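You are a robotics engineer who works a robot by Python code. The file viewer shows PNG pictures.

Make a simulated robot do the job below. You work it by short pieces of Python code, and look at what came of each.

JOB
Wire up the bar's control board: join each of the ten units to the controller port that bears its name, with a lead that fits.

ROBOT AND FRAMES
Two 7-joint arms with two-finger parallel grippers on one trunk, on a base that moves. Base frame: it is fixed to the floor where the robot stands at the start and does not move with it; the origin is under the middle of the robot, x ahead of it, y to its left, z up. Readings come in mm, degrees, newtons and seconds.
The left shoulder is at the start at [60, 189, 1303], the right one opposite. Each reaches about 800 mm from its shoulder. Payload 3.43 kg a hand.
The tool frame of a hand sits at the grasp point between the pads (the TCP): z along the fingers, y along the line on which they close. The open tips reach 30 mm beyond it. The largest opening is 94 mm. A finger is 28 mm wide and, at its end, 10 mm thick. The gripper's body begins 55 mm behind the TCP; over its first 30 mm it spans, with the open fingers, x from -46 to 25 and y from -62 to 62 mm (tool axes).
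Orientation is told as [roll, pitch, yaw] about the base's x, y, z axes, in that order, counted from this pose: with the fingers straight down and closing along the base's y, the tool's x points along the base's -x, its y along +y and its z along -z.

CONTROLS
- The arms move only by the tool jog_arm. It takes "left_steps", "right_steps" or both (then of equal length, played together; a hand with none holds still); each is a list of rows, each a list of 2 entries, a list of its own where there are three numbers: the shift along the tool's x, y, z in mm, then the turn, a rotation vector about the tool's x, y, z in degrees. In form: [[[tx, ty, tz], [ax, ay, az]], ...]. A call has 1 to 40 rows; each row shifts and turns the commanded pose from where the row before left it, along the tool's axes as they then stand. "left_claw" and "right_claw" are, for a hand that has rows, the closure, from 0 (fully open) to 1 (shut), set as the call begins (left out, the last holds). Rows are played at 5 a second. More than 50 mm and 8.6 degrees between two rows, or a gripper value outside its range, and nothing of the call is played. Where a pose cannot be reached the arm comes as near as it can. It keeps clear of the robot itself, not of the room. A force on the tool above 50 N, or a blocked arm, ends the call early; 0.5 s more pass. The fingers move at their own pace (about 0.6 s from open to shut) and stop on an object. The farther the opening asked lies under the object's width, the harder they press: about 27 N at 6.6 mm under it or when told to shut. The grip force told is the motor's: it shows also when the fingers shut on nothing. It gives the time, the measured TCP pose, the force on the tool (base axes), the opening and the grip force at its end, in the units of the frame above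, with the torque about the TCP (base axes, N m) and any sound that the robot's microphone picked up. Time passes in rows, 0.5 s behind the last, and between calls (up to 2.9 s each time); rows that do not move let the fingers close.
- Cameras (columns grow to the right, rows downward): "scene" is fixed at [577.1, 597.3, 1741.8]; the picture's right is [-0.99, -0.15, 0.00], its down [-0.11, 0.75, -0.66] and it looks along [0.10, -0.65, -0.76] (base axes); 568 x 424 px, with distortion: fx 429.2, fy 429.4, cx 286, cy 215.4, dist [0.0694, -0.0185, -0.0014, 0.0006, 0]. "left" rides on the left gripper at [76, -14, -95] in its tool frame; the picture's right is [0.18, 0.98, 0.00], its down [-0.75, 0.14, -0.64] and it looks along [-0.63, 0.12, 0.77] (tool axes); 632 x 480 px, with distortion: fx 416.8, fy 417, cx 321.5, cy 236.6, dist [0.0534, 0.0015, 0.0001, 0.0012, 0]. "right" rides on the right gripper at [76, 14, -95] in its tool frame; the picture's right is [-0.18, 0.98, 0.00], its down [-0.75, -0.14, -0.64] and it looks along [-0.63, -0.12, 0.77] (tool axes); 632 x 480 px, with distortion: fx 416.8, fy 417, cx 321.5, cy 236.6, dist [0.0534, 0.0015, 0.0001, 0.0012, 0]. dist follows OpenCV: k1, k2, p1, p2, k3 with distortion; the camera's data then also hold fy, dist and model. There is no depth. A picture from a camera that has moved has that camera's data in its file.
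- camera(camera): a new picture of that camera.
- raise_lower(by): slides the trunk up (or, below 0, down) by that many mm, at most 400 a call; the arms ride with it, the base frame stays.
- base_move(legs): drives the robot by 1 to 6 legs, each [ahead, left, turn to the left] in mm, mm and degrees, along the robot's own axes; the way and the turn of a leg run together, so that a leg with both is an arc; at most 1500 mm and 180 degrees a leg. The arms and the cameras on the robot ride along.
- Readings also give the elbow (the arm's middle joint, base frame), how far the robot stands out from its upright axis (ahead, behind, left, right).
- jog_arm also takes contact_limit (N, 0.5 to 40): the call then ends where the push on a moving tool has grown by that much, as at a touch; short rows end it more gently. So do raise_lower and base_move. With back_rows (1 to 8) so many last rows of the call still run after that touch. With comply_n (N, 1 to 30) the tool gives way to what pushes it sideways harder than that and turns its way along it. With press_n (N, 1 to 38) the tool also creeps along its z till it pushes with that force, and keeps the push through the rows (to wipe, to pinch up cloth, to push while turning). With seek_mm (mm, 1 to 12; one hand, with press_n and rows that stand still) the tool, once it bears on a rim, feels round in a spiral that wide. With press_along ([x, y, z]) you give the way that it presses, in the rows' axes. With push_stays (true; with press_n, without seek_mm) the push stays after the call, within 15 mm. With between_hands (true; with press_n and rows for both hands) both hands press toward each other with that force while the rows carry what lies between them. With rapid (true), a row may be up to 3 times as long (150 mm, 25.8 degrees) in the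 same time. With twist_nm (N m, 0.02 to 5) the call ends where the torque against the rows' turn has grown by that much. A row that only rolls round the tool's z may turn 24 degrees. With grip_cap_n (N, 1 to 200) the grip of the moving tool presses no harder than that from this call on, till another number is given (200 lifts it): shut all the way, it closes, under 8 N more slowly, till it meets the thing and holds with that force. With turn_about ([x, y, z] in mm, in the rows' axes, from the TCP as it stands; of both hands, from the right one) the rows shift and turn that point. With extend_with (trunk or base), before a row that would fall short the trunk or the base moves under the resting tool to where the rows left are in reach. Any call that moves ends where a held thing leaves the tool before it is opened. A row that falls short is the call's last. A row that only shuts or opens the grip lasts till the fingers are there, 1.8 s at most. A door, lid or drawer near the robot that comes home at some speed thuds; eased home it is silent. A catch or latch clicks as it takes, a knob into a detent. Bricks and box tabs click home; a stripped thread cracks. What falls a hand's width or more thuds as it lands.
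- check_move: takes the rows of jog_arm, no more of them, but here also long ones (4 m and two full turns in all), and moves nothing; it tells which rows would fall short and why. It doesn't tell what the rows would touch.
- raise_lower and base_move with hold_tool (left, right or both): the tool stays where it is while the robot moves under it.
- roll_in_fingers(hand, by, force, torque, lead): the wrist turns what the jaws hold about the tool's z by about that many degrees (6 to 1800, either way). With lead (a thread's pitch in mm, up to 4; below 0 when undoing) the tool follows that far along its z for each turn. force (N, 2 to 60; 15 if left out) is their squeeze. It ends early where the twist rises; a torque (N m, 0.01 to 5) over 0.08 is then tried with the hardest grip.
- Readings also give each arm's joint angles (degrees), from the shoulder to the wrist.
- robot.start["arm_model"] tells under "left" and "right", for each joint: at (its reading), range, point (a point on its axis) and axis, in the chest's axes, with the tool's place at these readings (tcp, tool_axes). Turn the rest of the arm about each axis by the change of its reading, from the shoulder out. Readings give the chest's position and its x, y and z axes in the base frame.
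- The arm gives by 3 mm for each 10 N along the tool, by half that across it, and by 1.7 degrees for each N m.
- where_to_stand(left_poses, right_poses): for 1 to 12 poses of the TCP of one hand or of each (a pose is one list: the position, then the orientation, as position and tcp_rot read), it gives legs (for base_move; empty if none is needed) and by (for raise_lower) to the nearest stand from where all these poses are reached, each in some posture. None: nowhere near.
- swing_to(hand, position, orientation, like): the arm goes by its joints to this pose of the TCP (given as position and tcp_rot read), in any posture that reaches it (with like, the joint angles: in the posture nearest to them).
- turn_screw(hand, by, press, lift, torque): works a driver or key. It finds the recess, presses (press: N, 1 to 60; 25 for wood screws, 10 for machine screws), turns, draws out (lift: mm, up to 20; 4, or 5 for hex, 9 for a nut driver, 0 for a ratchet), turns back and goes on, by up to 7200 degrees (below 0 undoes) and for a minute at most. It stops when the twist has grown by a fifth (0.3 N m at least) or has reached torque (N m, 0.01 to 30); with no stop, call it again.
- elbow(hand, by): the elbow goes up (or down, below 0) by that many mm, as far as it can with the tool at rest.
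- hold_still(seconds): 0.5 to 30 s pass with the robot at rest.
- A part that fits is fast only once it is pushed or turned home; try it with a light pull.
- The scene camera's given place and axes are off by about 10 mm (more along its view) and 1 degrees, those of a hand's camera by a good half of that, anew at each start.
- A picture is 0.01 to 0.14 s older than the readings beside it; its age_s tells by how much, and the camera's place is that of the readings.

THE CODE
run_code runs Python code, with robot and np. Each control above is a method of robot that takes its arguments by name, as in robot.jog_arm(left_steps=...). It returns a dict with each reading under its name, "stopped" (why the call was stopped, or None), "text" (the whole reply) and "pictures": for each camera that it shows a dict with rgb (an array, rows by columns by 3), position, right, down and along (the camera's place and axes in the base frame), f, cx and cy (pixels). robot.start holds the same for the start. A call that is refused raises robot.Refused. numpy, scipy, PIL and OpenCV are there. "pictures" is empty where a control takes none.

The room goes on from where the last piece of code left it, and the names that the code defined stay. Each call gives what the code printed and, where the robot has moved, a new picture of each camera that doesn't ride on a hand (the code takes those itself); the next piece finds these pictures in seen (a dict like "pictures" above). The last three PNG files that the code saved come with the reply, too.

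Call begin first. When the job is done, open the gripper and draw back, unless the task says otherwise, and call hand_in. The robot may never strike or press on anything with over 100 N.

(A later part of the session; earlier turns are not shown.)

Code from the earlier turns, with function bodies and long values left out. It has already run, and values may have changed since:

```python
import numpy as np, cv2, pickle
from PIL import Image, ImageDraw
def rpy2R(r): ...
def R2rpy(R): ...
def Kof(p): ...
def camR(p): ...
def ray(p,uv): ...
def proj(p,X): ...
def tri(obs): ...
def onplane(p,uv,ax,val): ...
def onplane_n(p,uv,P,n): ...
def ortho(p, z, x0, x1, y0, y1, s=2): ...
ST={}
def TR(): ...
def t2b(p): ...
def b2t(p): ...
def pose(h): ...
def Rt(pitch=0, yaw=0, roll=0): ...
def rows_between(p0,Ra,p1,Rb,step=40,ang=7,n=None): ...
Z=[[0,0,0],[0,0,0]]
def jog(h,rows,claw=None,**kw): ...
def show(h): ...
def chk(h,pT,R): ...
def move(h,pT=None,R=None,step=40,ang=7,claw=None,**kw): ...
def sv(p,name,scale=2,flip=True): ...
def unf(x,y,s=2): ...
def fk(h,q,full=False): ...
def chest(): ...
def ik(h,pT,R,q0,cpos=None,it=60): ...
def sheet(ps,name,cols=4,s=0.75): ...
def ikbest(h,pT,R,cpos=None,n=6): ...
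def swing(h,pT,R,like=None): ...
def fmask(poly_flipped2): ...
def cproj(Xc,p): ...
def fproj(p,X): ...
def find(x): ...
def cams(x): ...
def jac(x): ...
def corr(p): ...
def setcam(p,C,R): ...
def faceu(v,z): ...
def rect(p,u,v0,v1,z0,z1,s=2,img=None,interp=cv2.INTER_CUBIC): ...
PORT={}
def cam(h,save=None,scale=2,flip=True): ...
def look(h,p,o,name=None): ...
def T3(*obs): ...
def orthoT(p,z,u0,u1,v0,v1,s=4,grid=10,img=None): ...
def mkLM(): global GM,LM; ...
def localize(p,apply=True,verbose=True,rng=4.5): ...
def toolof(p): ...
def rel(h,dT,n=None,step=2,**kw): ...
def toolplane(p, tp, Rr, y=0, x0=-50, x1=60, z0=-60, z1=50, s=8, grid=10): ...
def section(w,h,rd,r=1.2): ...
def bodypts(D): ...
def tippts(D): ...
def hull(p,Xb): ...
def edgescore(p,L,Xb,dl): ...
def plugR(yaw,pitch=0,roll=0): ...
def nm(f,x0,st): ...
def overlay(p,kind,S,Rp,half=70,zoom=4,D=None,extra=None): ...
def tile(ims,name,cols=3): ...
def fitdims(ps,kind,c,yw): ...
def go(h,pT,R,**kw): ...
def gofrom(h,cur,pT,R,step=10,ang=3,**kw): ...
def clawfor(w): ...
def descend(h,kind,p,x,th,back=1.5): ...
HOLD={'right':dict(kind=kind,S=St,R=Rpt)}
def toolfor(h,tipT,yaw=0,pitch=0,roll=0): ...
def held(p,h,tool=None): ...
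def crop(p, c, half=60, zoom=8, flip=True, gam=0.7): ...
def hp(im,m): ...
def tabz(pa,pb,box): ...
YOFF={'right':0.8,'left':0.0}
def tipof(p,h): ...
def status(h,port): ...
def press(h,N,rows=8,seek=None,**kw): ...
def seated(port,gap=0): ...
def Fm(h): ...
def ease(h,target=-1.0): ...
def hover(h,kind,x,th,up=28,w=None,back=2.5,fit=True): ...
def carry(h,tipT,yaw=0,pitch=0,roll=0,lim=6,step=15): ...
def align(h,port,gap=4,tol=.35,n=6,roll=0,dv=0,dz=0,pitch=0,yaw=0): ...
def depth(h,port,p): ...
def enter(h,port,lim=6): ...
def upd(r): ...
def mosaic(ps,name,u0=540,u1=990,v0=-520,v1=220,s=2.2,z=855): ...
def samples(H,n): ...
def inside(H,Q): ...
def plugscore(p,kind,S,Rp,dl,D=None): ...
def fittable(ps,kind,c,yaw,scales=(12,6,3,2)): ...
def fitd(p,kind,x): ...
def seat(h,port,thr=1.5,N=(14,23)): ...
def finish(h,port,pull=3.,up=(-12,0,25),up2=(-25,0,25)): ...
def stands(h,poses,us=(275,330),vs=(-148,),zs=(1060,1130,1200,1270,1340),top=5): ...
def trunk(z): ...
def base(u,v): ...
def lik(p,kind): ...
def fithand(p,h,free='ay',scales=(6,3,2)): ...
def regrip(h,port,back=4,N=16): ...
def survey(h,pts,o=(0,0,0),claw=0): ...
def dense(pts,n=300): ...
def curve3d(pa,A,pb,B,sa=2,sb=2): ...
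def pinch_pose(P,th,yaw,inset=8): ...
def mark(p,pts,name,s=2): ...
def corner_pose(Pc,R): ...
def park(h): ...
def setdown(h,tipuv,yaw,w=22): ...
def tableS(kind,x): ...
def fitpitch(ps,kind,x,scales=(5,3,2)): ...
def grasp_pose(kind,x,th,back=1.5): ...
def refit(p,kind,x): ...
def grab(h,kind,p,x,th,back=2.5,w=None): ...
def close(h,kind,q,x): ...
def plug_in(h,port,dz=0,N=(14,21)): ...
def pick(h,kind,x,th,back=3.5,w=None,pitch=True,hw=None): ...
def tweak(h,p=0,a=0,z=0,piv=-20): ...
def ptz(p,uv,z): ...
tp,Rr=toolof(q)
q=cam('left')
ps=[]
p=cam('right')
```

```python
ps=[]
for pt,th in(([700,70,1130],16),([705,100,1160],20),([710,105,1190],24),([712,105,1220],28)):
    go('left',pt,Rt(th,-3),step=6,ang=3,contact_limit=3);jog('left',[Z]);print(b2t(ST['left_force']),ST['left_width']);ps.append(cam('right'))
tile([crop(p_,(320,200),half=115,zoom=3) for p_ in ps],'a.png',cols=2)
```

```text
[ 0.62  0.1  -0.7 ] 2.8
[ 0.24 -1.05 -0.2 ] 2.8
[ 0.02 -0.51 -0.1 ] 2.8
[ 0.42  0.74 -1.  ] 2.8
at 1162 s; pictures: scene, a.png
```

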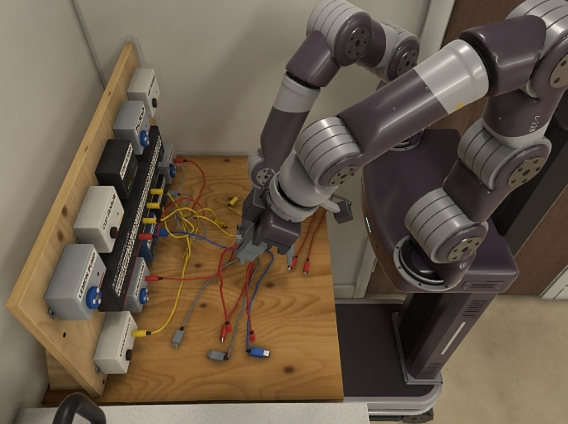

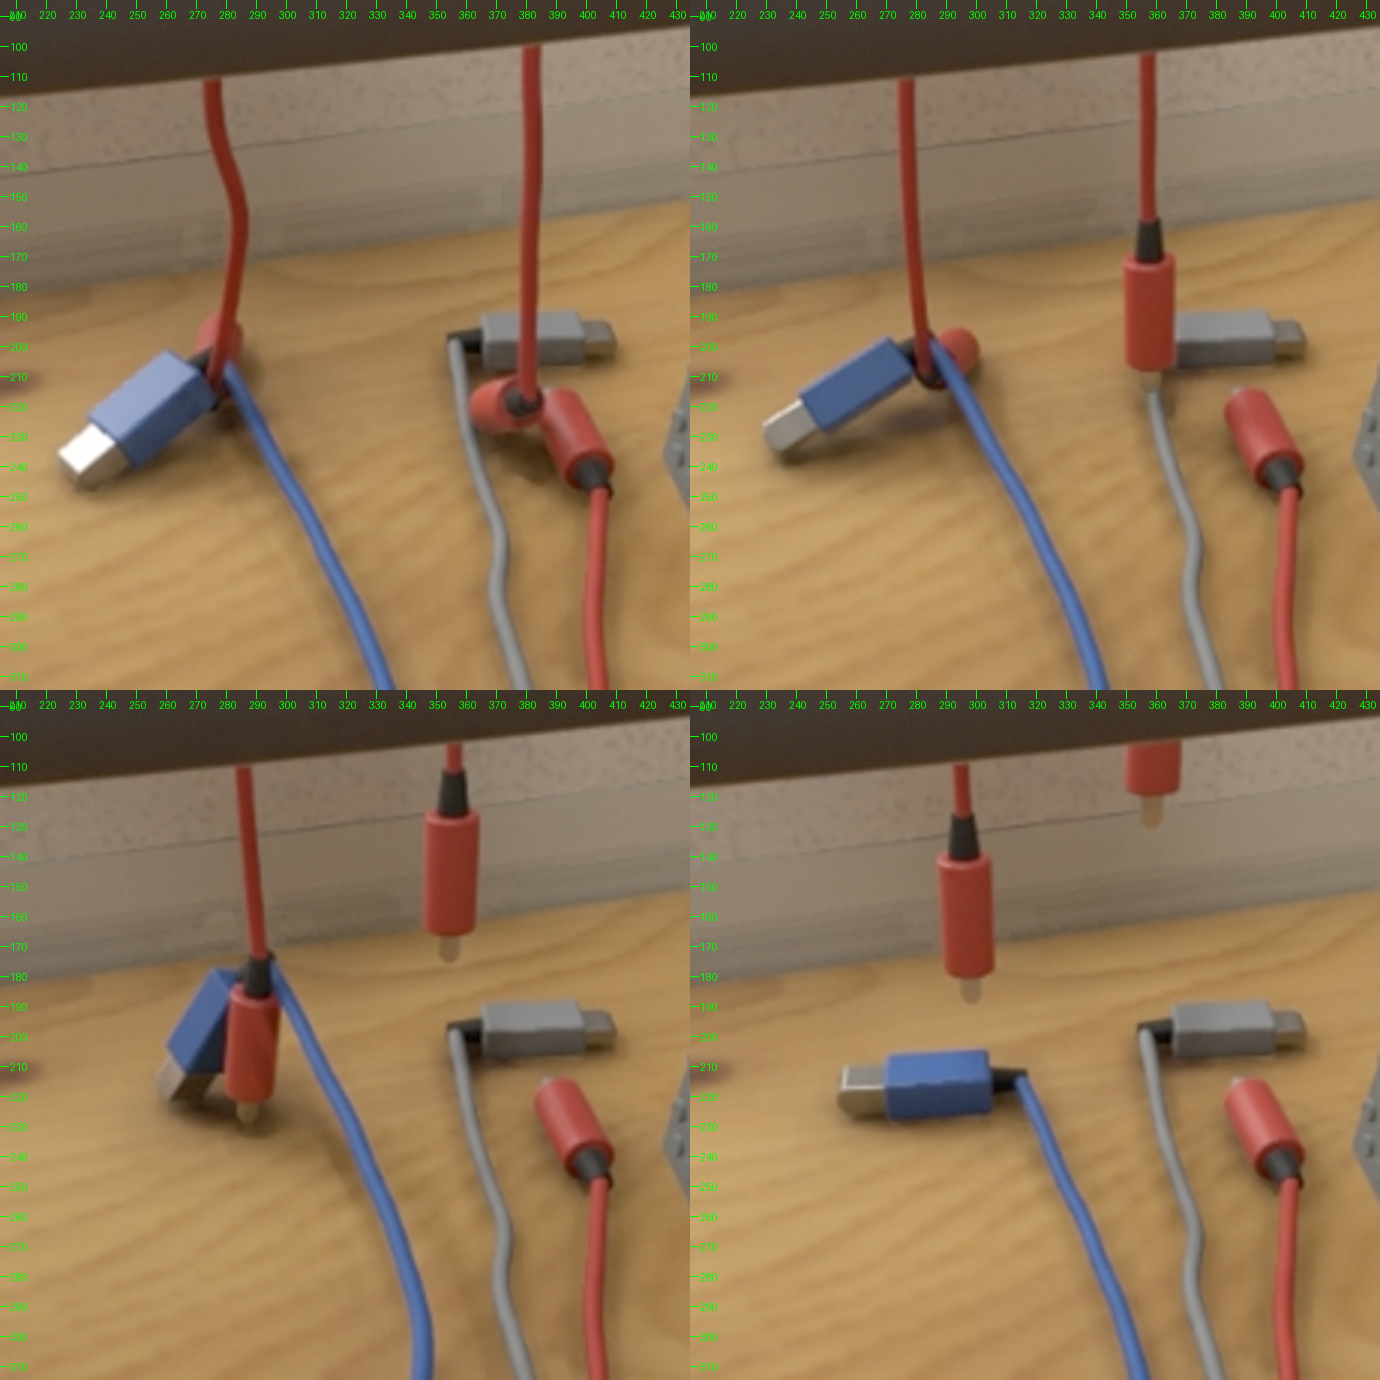

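```python
go('right',[690,-200,1000],Rt(20,85));go('right',[680,-330,1050],Rt(15,30));park('right')
path=[([640,40,1215],22),([612,-45,1205],15),([610,-45,1180],12),([608,-15,1150],10),([604,60,1060],6),([600,130,970],3),([598,178,892],0)]
for pt,th in path: print(pt,ikbest('left',pt,Rt(th,0)))
```

```text
[640, 40, 1215] (array([  5.42, -15.54, -13.73, 138.28,   2.53,  49.11,  -6.46]), np.float64(2.455762092655638))
[612, -45, 1205] None
[610, -45, 1180] None
[608, -15, 1150] (array([-11.62, -15.83,  -1.6 , 139.61,  -2.78,  48.07,  13.56]), np.float64(2.173384557685834))
[604, 60, 1060] (array([ 10.67, -15.88,  22.12, 136.68,   2.05,  31.2 , -12.12]), np.float64(2.1204001056105195))
[600, 130, 970] (array([ 27.9 ,  -4.17,  39.58, 125.84,   4.92,  16.16, -32.35]), np.float64(13.82523320217366))
[598, 178, 892] (array([ 36.4 ,   8.37,  52.23, 109.02,   0.  ,  10.37, -36.15]), np.float64(10.36847770558311))
at 1167 s; pictures: scene
```

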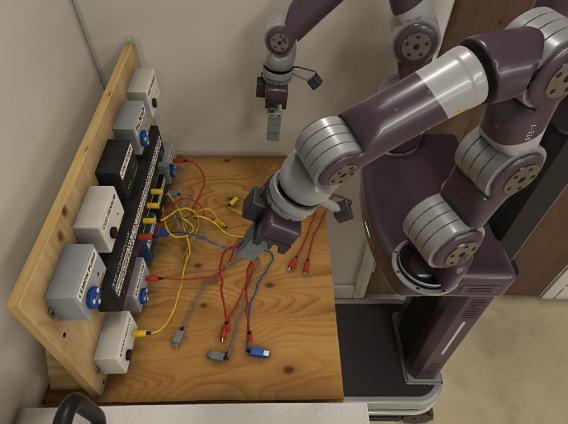

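```python
path=[([650,40,1215],27),([620,-45,1205],27),([616,-45,1178],24),([612,-15,1148],18),([606,60,1060],8),([602,130,970],3),([602,176,892],0)]
for pt,th in path:
    go('left',pt,Rt(th,0),step=8,ang=3,contact_limit=3)
    if pt[2]==1205: jog('left',[Z]*5)
print(ST['left_joint angles'])
jog('left',[Z]*3,claw=clawfor(12));rel('left',[0,0,50],step=6)
SL=survey('left',[[600,110,1020],[600,-30,1020],[730,-60,1030],[740,80,1030]],o=(0,0,0))
mosaic(SL,'o.png',u0=540,u1=950,v0=-260,v1=210,s=2.8);sv(SL[2],'a.png',2)
```

```text
[35.4, 23.0, 29.0, 123.1, 0.6, 4.9, -35.3]
at 1207 s; pictures: scene, o.png, a.png
```

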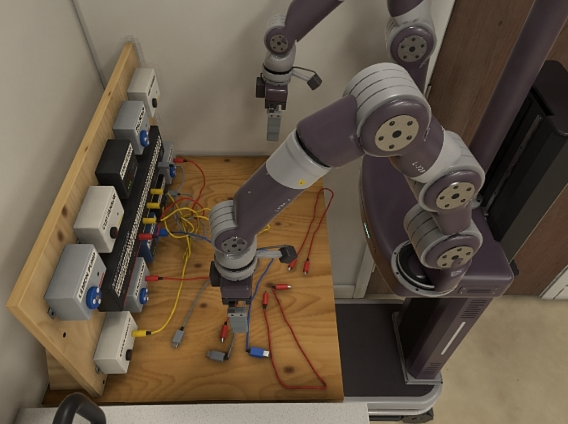

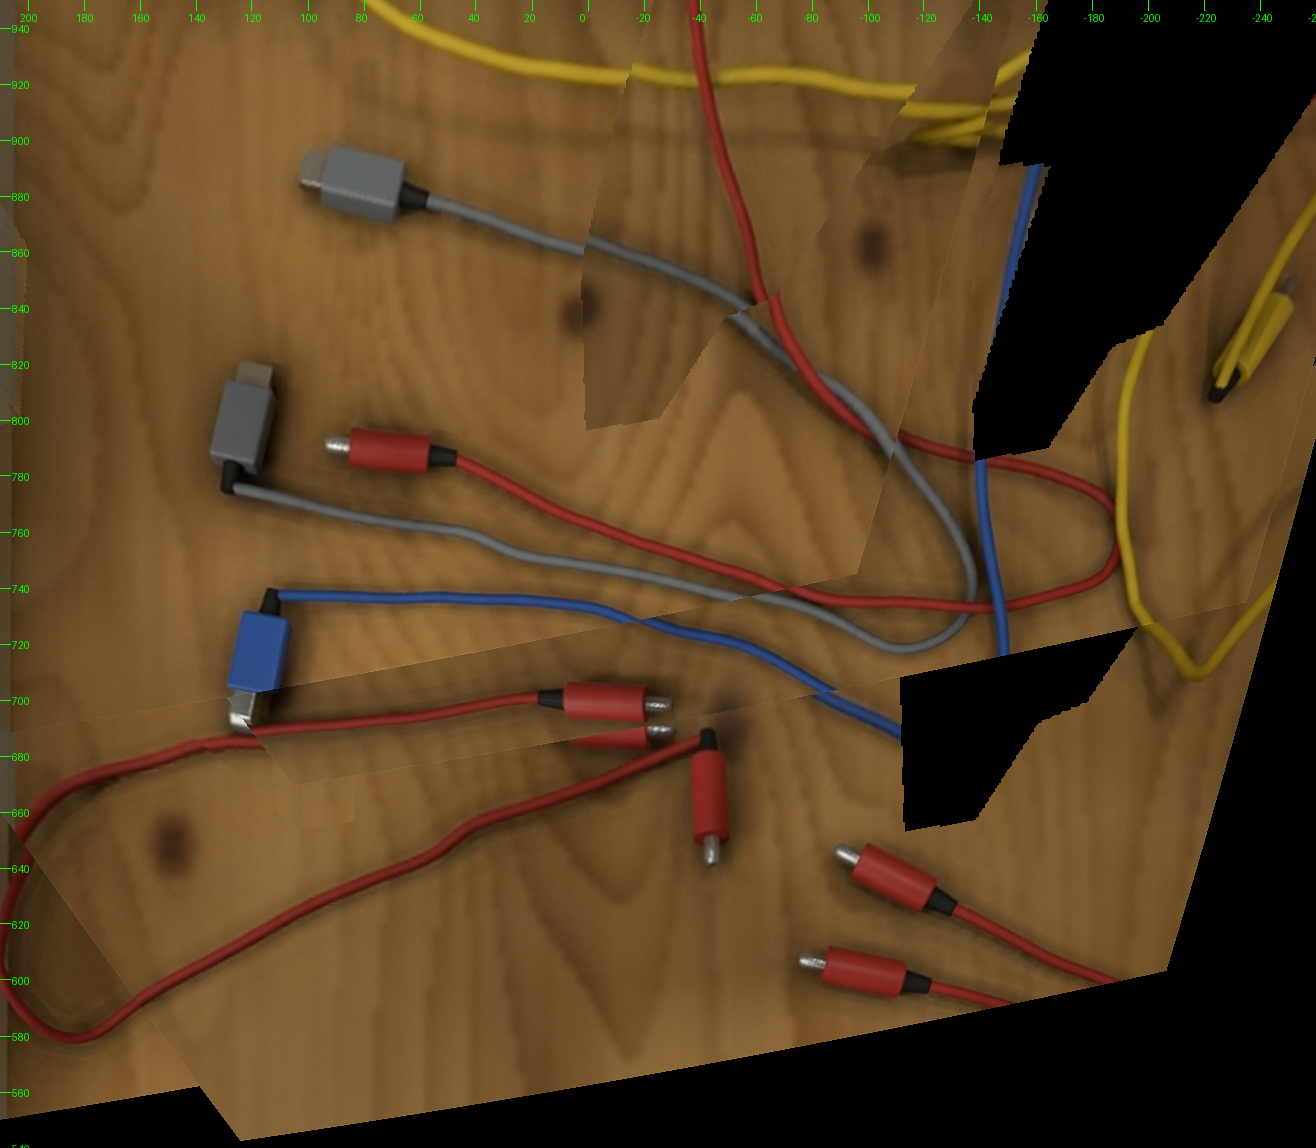

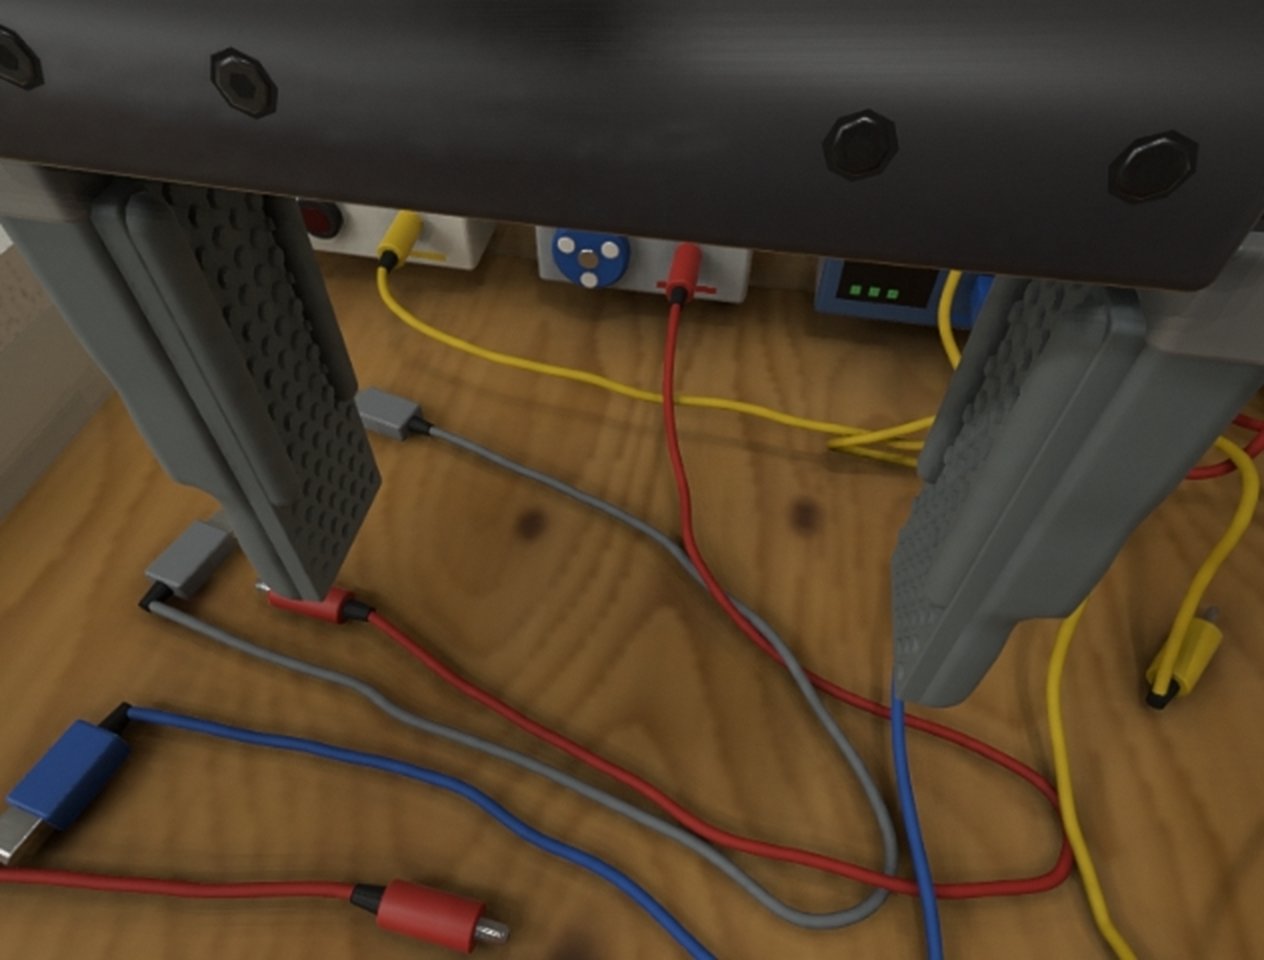

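```python
print(b2t(chest()[0]))
def inspose(kind,port,th=26,gap=0):
    g,R=grasp_pose(kind,[0,0,0],th,3.5);S,Rp=tableS(kind,[0,0,0]);return PORT[port]-[gap,0,0]+g-b2t(S),R
for h in('left','right'):
    print(h,'R1b');stands(h,[grasp_pose('red',[789,71,85],26,3.5),inspose('red','c_syrup'),inspose('red','c_syrup',gap=30)],us=(300,330),vs=(-166,-110),zs=(1150,1200,1250,1300),top=3)
for h,kind,x,port in(('left','gray',[797,123,-12],'c_card'),('right','gray',[797,123,-12],'c_card'),('left','red',[692,-5,-92],'c_lemon'),('right','red',[636,-108,63],'c_tea'),('right','blue',[716,118,170],'c_arm'),('left','blue',[716,118,170],'c_arm')):
    print(h,kind,port);stands(h,[grasp_pose(kind,x,26,3.5),inspose(kind,port)],us=(330,),vs=(-166,),zs=(1150,1200,1250,1300),top=2)
```

```text
[ 326.68 -164.53 1146.4 ]
left R1b
19 (330, -166, 1200) [ -8.  35.  54.  67. -48.  36. 136.] [ 4. 24. 55. 48.  3. 27. -6.] [ 4. 16. 60. 55.  4. 23. -7.]
18 (300, -166, 1250) [ -7.  50.  49.  55. -46.  37. 133.] [ 3. 38. 51. 39.  3. 27. -6.] [ 4. 30. 57. 45.  4. 22. -7.]
18 (330, -166, 1250) [ -8.  43.  57.  57. -50.  35. 138.] [ 4. 30. 57. 45.  4. 22. -7.] [ 4. 22. 62. 52.  5. 18. -8.]
right R1b
8 (330, -110, 1300) [-34.  70.  41.  32.  48.  27. -92.] [-37.  87.   0.  26. -21.  47.  49.] [-39.  73.  12.  39. -26.  39.  57.]
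6 (330, -110, 1250) [-34.  59.  42.  42.  48.  27. -92.] [-37.  78.   3.  31. -21.  49.  48.] [-39.  66.  12.  43. -25.  41.  55.]
3 (330, -110, 1200) [-34.  51.  40.  51.  46.  28. -90.] [-37.  72.   3.  34. -20.  52.  46.] [-39.  61.  10.  46. -23.  45.  53.]
left gray c_card
7 (330, -166, 1150) [ 22.  -0.  88.  62.  59.  17. -89.] [-32.  53.  10.  52. -19.  45.  43.]
4 (330, -166, 1300) [  22.   35.   91.   32.   94.   14. -125.] [-32.  68.  15.  45. -26.  32.  51.]
right gray c_card
left red c_lemon
19 (330, -166, 1150) [  14.   12.   63.   86.   46.   36. -148.] [-2. 29. 28. 71. -2. 26.  4.]
19 (330, -166, 1200) [  14.   19.   70.   76.   50.   33. -153.] [-2. 24. 55. 48. -2. 27.  4.]
right red c_tea
3 (330, -166, 1200) [ -38.   -1.   92.   76.  133.   15. -157.] [-34.  62.   9.  44. -21.  44.  46.]
3 (330, -166, 1250) [ -38.   13.   92.   67.  144.   19. -169.] [-34.  68.  10.  42. -22.  40.  49.]
right blue c_arm
left blue c_arm
at 1207 s; pictures: none, as the robot has not moved
```

```python
trunk(1220)
x=np.array([789,71,85.]);g,R=grasp_pose('red',x,26,3.5)
go('left',[760,40,1040],Rt(12,45),claw=clawfor(30));go('left',g+[0,-10,90],R)
q3=pick('left','red',x,26,hw=28);show('left')
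```

```text
fit [789.2   68.91  83.78] 0.61 [789.21  68.8   83.8    0.26] 0.61 [-8.5, 41.2, 38.2, 79.8, -51.3, 33.6, 140.0]
 fit2 [786.74  68.16  83.72] 0.58
 touch True [790.6   52.58 883.49] want [787.8   53.03 882.9 ] read z 883.8
 at touch [788.3   66.03  83.54] 0.53 dz -1.2 S [-13.11   3.83  35.42] pitch fit (array([788.3 ,  66.03,  83.53,  -0.  ]), 0.53)
 width 11.4 26.8 theta 26.2 corner ahead of shoulder -1.6
 F [-0.07  0.21  0.1 ] 11.4 in hand ({'a': np.float64(1.8), 'y': np.float64(0.12), 'p': np.float64(0.09)}, 0.31)
left T [790.5  53.5 897.3] rpyT [ -0.1 -26.1  83.5] F [-0.07  0.21  0.1 ] w 11.4 g 27.1 j [-8.5, 42.8, 39.5, 77.5, -53.9, 33.2, 141.4] t 1222.8
at 1223 s; pictures: scene, h.png, fit.png
```

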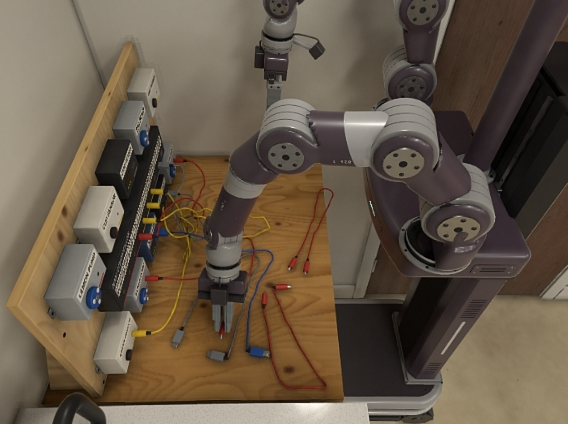

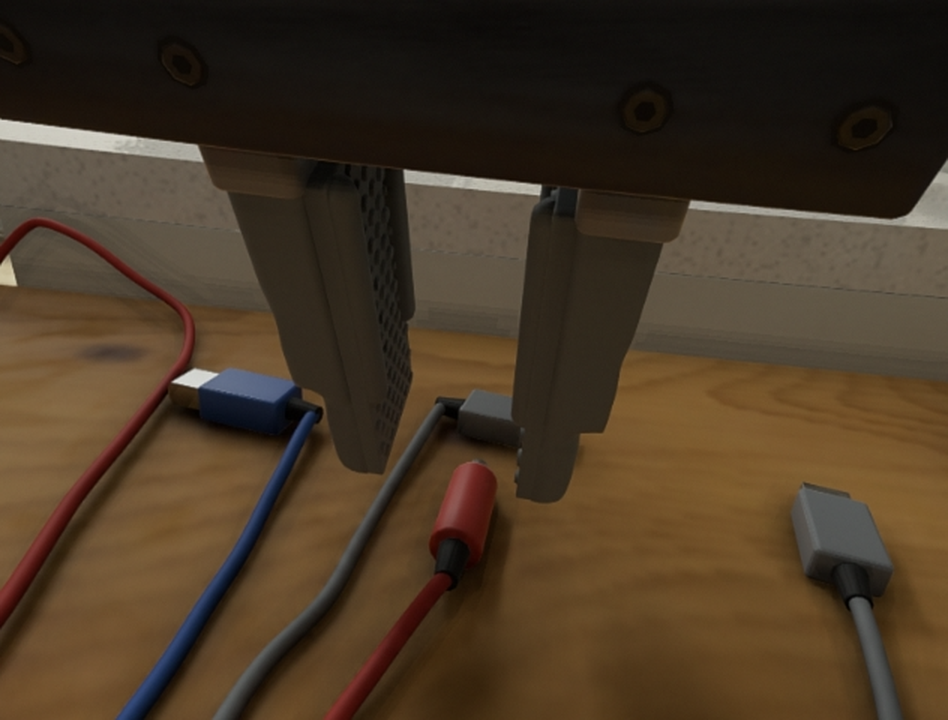

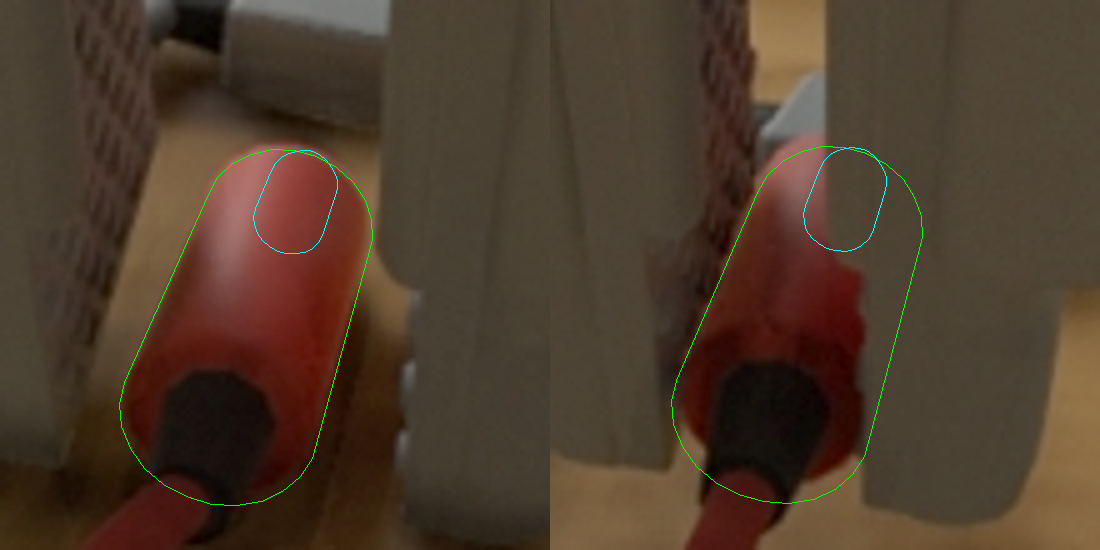

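```python
carry('left',[795,70,950],yaw=70,pitch=-3,lim=3,step=12)
carry('left',[880,50,998],yaw=8,pitch=-3,lim=3,step=12);q=cam('left');Hn,d,s=fithand(q,'left','ayp');print(d,s,fithand(q,'left','ay')[1:])
if s>.3 and abs(d['p'])<3: HOLD['left']=fithand(q,'left','ay')[0]
ok=plug_in('left','c_syrup');print(ok)
```

```text
carried F [-0.03 -0.2   0.2 ] w 11.4 j [-9.3, 27.3, 36.4, 91.5, -49.9, 29.9, 124.5]
 carried F [ 0.07 -0.21 -0.7 ] w 11.4 j [1.4, 37.1, 4.3, 113.1, -54.0, 3.5, 60.1]
{'a': np.float64(1.06), 'y': np.float64(-0.1), 'p': np.float64(-0.7)} 0.33 ({'a': np.float64(1.2), 'y': np.float64(-0.12)}, 0.33)
 carried F [-0.72 -0.7  -1.1 ] w 11.4 j [3.4, 53.9, -12.6, 104.5, 8.9, 8.1, -11.8]
 tip err [-11.38  -0.59  -1.41] ypr [ 0.1  -0.03  0.18] n 62
 tip err [ 0.02 -0.5  -0.55] ypr [ 0.07 -0.07  0.16] n 60
 tip err [1.35 0.29 0.45] ypr [ 0.08 -0.01  0.15] n 62
 in hand {'a': np.float64(0.23), 'y': np.float64(0.15), 'p': np.float64(0.73)} 0.42 [3.5, 55.5, -13.3, 101.1, 7.0, 10.4, -9.8]
 tip-port [ 4.43 -0.27 -0.65] ypr [ 0.1  -0.11  0.16] n 61 F [0.01 0.71 0.3 ] w 11.4
  [sound] 1240.1 heard: snap
 press 14 ['heard: snap']
 tip-port [ 8.69 -0.26 -0.88] ypr [ 0.07 -0.6   0.14] n 60 F [-8.99  0.11  1.6 ] w 11.4
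 press 21 []
 tip-port [ 9.62 -0.26 -0.94] ypr [ 0.06 -1.31  0.13] n 64 F [-19.53   1.37   4.3 ] w 11.4
 torque [-0.07, 0.51, -0.01]
True
at 1242 s; pictures: scene, h.png, seat.png
```

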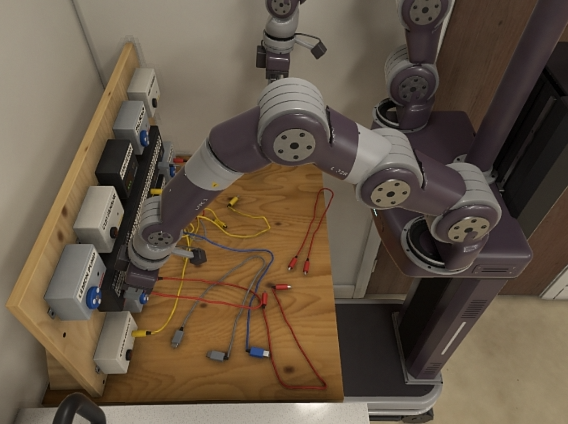

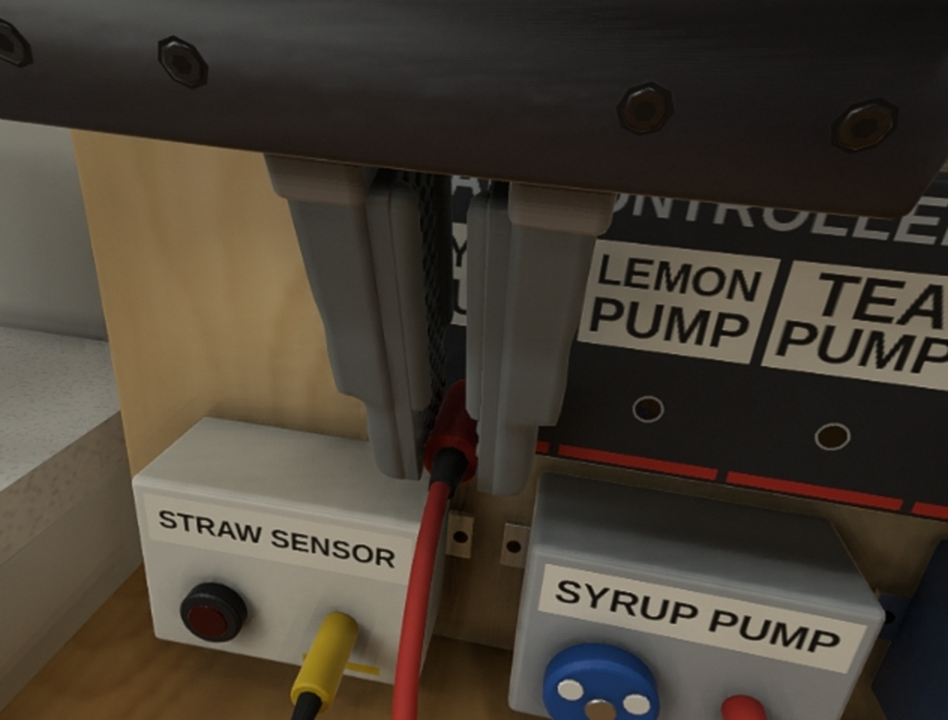

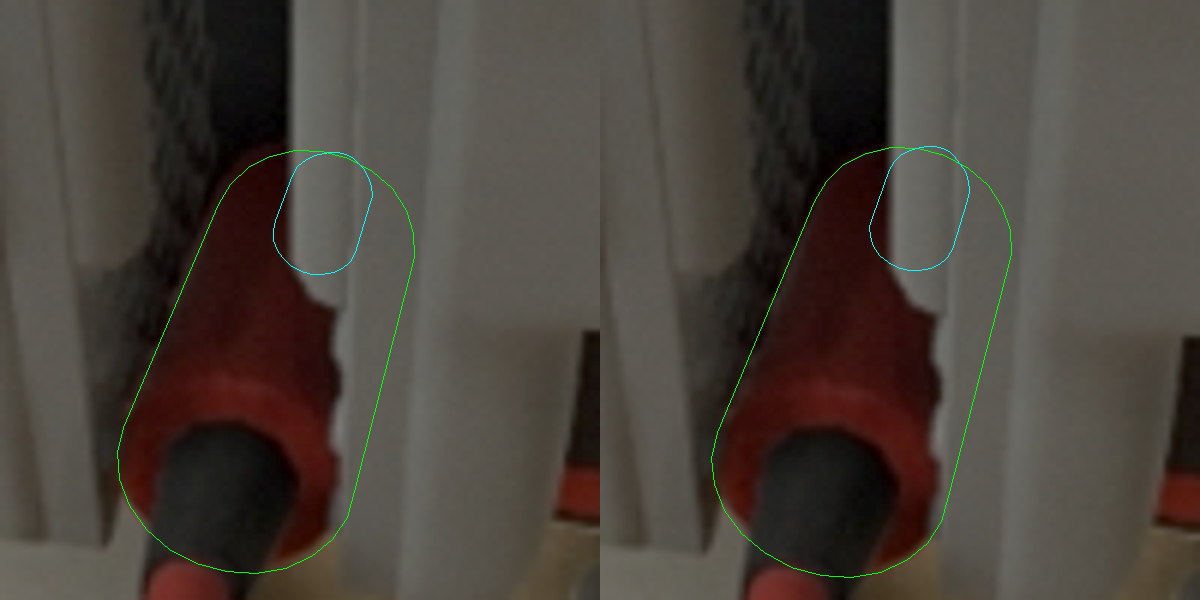

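```python
p=finish('left','c_syrup');show('left')
go('left',[820,60,1080],Rt(12,0),claw=0);trunk(1160)
SL=survey('left',[[760,70,1030],[760,-70,1030],[640,-60,1030]],o=(3,0,0));show('left')
mosaic(SL,'o.png',u0=560,u1=960,v0=-260,v1=210,s=2.8);sv(SL[1],'a.png',2)
```

```text
tip-port [ 9.61 -0.28 -0.63] ypr [0.08 0.08 0.17] n 60 F [-0.42  0.57  2.6 ] w 11.4
 tip-port [ 9.54 -0.26 -0.6 ] ypr [0.08 0.32 0.16] n 60 F [3.09 0.32 2.6 ] w 11.4
 tip-port [ 9.57 -0.28 -0.71] ypr [ 0.07 -0.09  0.14] n 62 F [-8.34  2.33  5.6 ] w 11.4
left T [ 905.33   47.86 1071.5 ] rpyT [  0.2 -26.3   0. ] F [0.34 0.25 0.2 ] w 21.2 g 0.0 j [3.4, 46.0, -12.7, 107.6, 5.5, 12.9, -8.2] t 1255.0
left T [ 641.15  -59.73 1032.  ] rpyT [ 0.1 -2.9 -0.1] F [-0.23 -0.17 -0.8 ] w 93.9 g 0.0 j [-18.6, 14.3, -3.4, 141.9, -2.4, 24.4, 21.0] t 1261.8
at 1262 s; pictures: scene, fit.png, o.png, a.png
```

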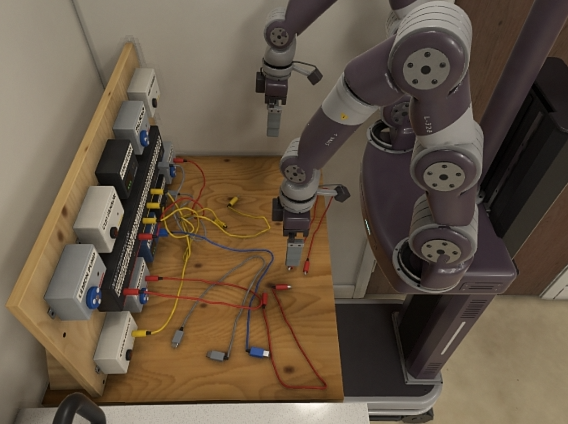

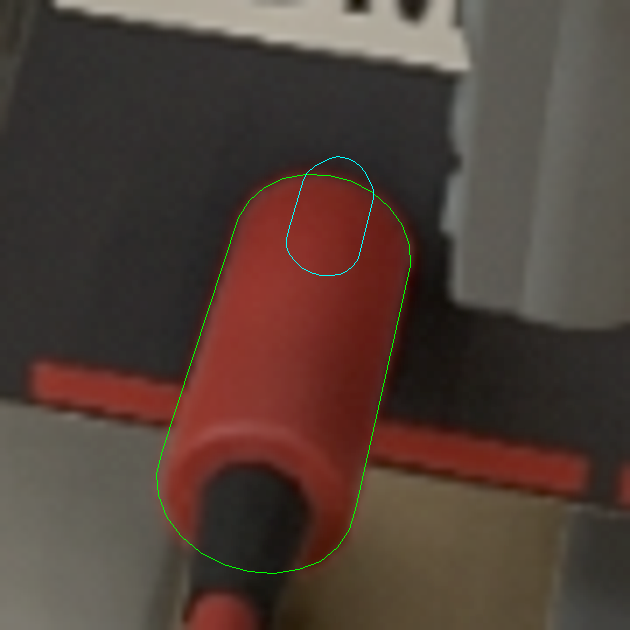

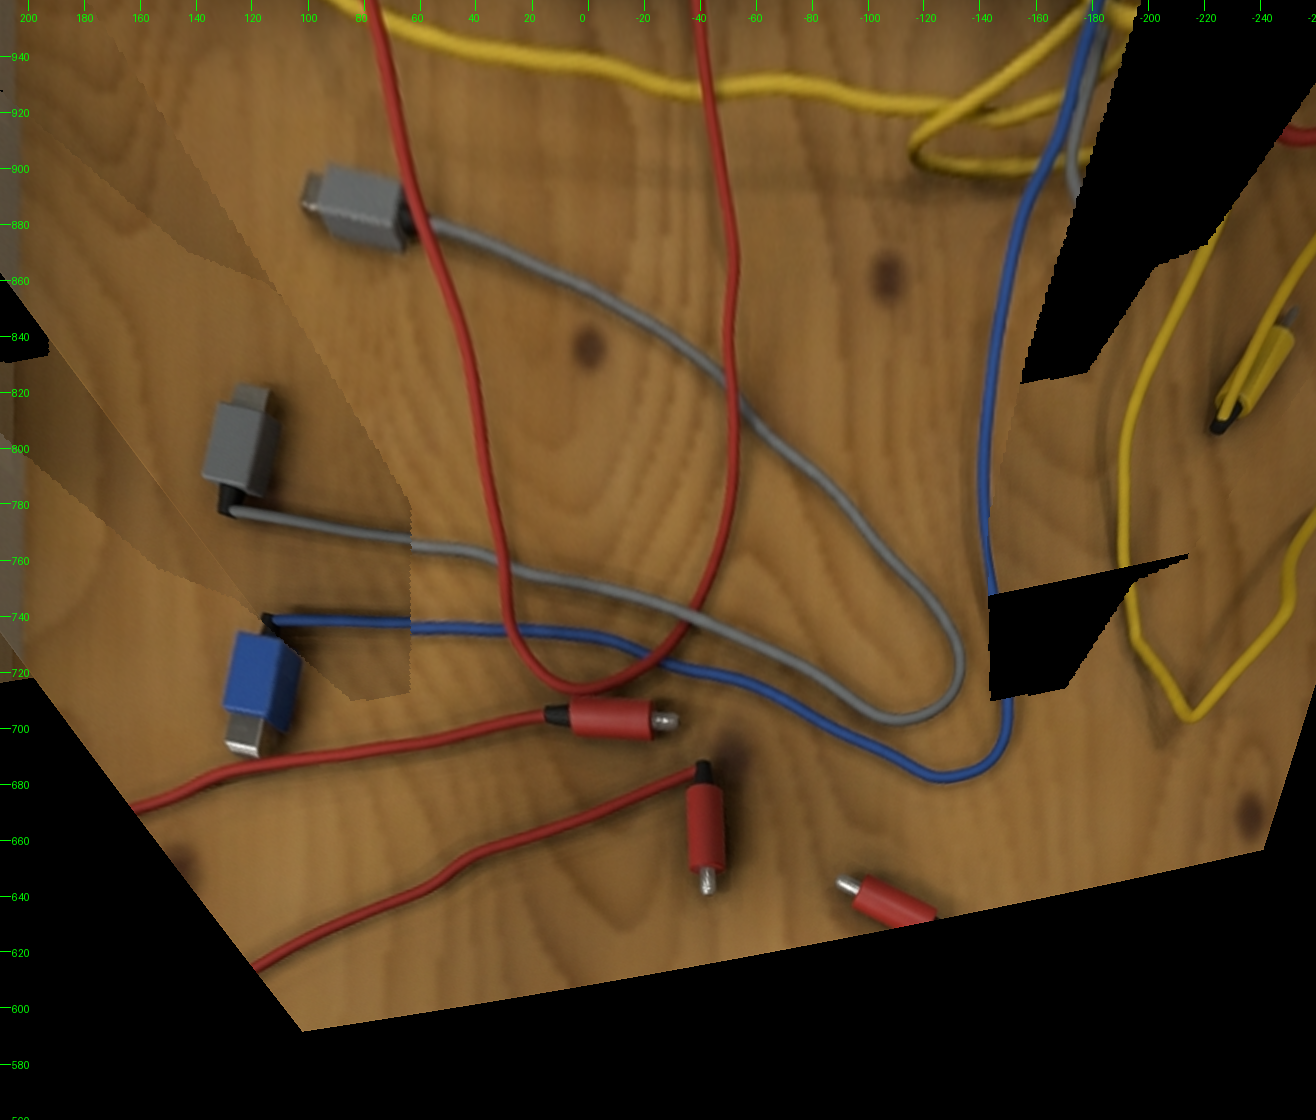

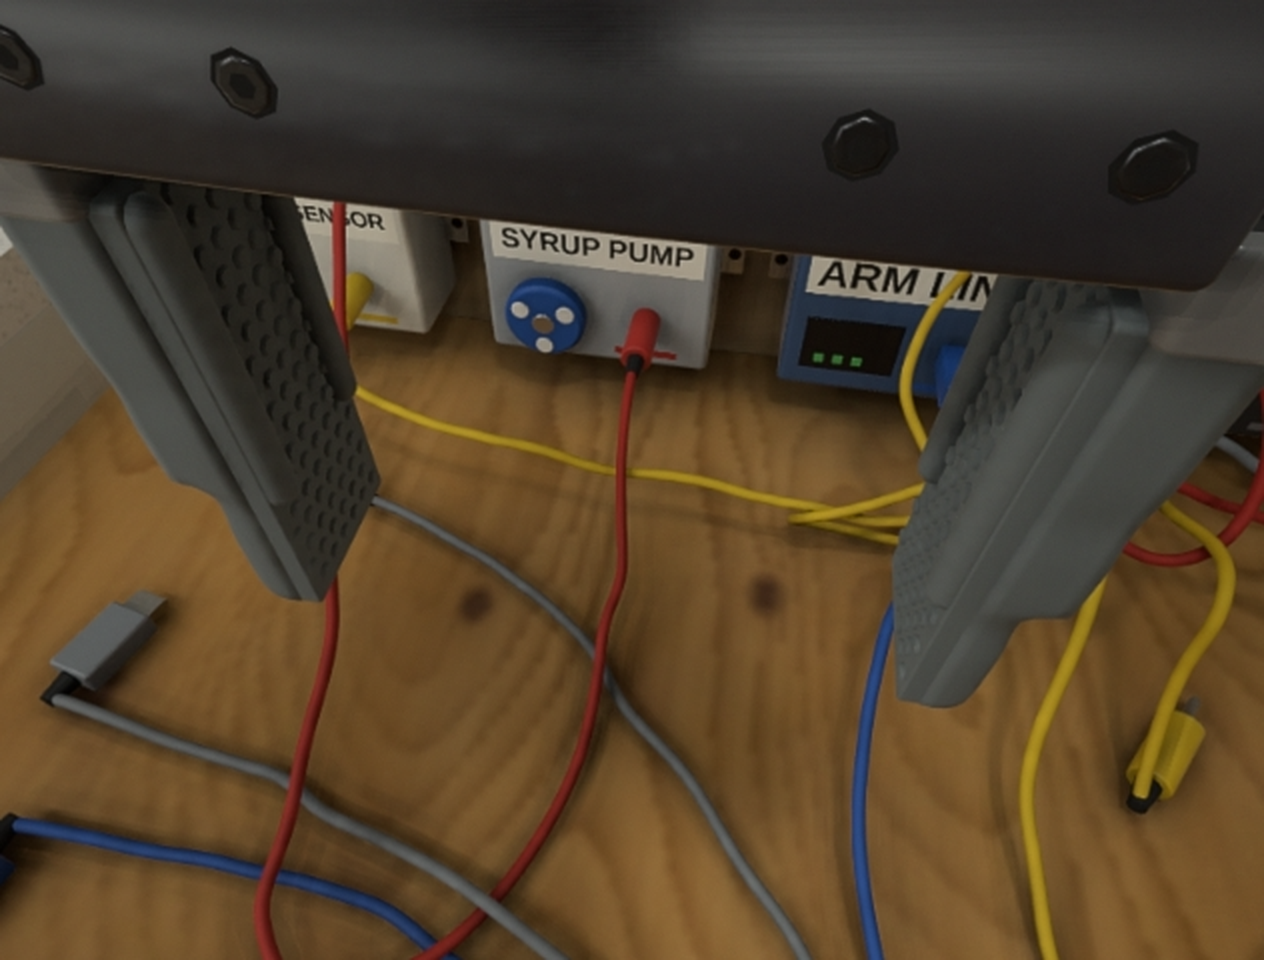

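```python
x=np.array([799,123,-12.]);g,R=grasp_pose('gray',x,26,3.5)
go('left',[750,110,1030],Rt(12,-8),claw=clawfor(32));go('left',g+[-10,0,80],R);show('left')
q3=pick('left','gray',x,26,hw=30);show('left')
```

```text
left T [775.41 125.04 965.5 ] rpyT [  0.3 -25.9 -11.9] F [ 0.11  0.69 -0.3 ] w 31.6 g 0.0 j [21.7, 13.6, 38.0, 105.2, 86.2, 13.6, -116.5] t 1264.7
fit [801.13 123.26 -13.39] 0.51 [800.83 123.28 -13.26   0.63] 0.51 [22.3, 13.1, 56.7, 89.7, 96.1, 14.4, -127.6]
 fit2 [801.13 122.77 -13.58] 0.5
 touch True [786.97 125.34 882.93] want [785.69 123.7  882.9 ] read z 883.6
 at touch [800.47 123.72 -11.85] 0.5 dz -0.6 S [-12.69   2.06  36.76] pitch fit (array([800.44, 123.73, -11.82,   0.  ]), 0.5)
 width 16.2 27.0 theta 26.0 corner ahead of shoulder -1.8
 F [-0.1   0.02  0.1 ] 16.2 in hand ({'a': np.float64(0.44), 'y': np.float64(0.13), 'p': np.float64(1.6)}, 0.21)
left T [787.59 126.55 898.2 ] rpyT [ -0.1 -25.8 -13.5] F [-0.1   0.02  0.1 ] w 16.2 g 26.4 j [21.9, 17.0, 56.1, 86.3, 93.9, 14.7, -126.4] t 1274.1
at 1274 s; pictures: scene, h.png, fit.png
```

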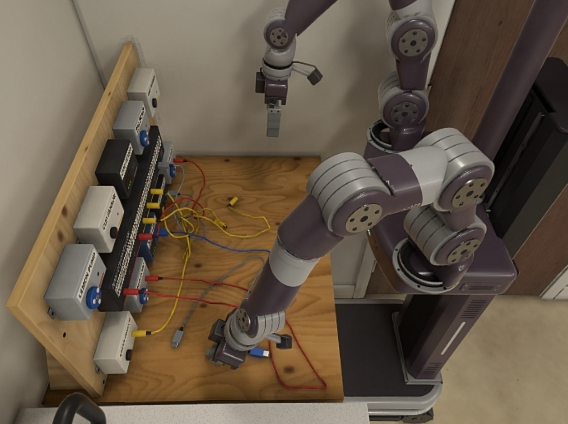

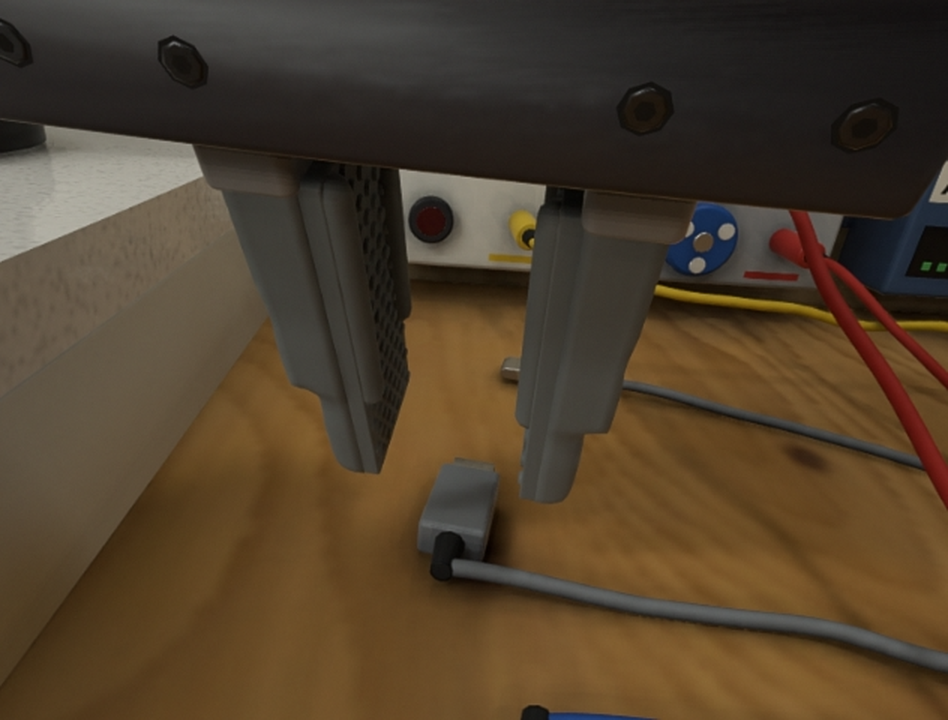

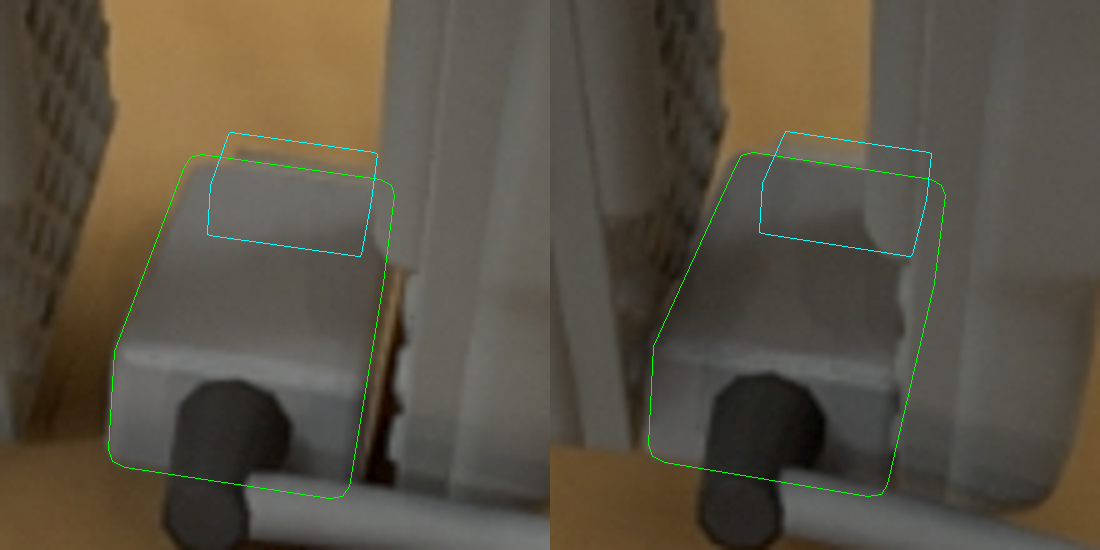

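```python
carry('left',[810,115,950],yaw=0,pitch=-14,lim=3,step=12)
carry('left',[815,-20,995],yaw=-3,pitch=-12,lim=3,step=12)
carry('left',[850,-170,1025],yaw=-10,pitch=-5,lim=3,step=12);sv(cam('left'),'a.png',1.5)
carry('left',[940,-264,1028],yaw=0,pitch=0,lim=3,step=10);print(Fm('left'));q=cam('left');sv(q,'h.png',1.5);print(fithand(q,'left','ayp')[1:]);overlay(q,'gray',*held(q,'left'),half=50,zoom=6).save('fit.png')
```

```text
carried F [ 0.64 -0.41 -0.5 ] w 16.1 j [14.3, 38.2, -10.6, 124.7, 9.9, 16.3, -23.1]
 carried F [ 1.19 -0.19  0.1 ] w 16.1 j [-7.0, 31.1, -11.4, 125.2, -3.1, 21.3, 7.4]
 carried F [-0.06 -0.4   0.2 ] w 16.1 j [-26.2, 35.1, -12.2, 113.9, -14.4, 23.6, 28.4]
 carried F [ 0.17 -0.23 -0.6 ] w 16.1 j [-33.8, 56.5, -15.8, 79.6, -22.0, 39.6, 48.4]
[-0.02  0.24 -0.2 ]
({'a': np.float64(0.41), 'y': np.float64(0.16), 'p': np.float64(1.65)}, 0.16)
at 1298 s; pictures: scene, a.png, h.png, fit.png
```

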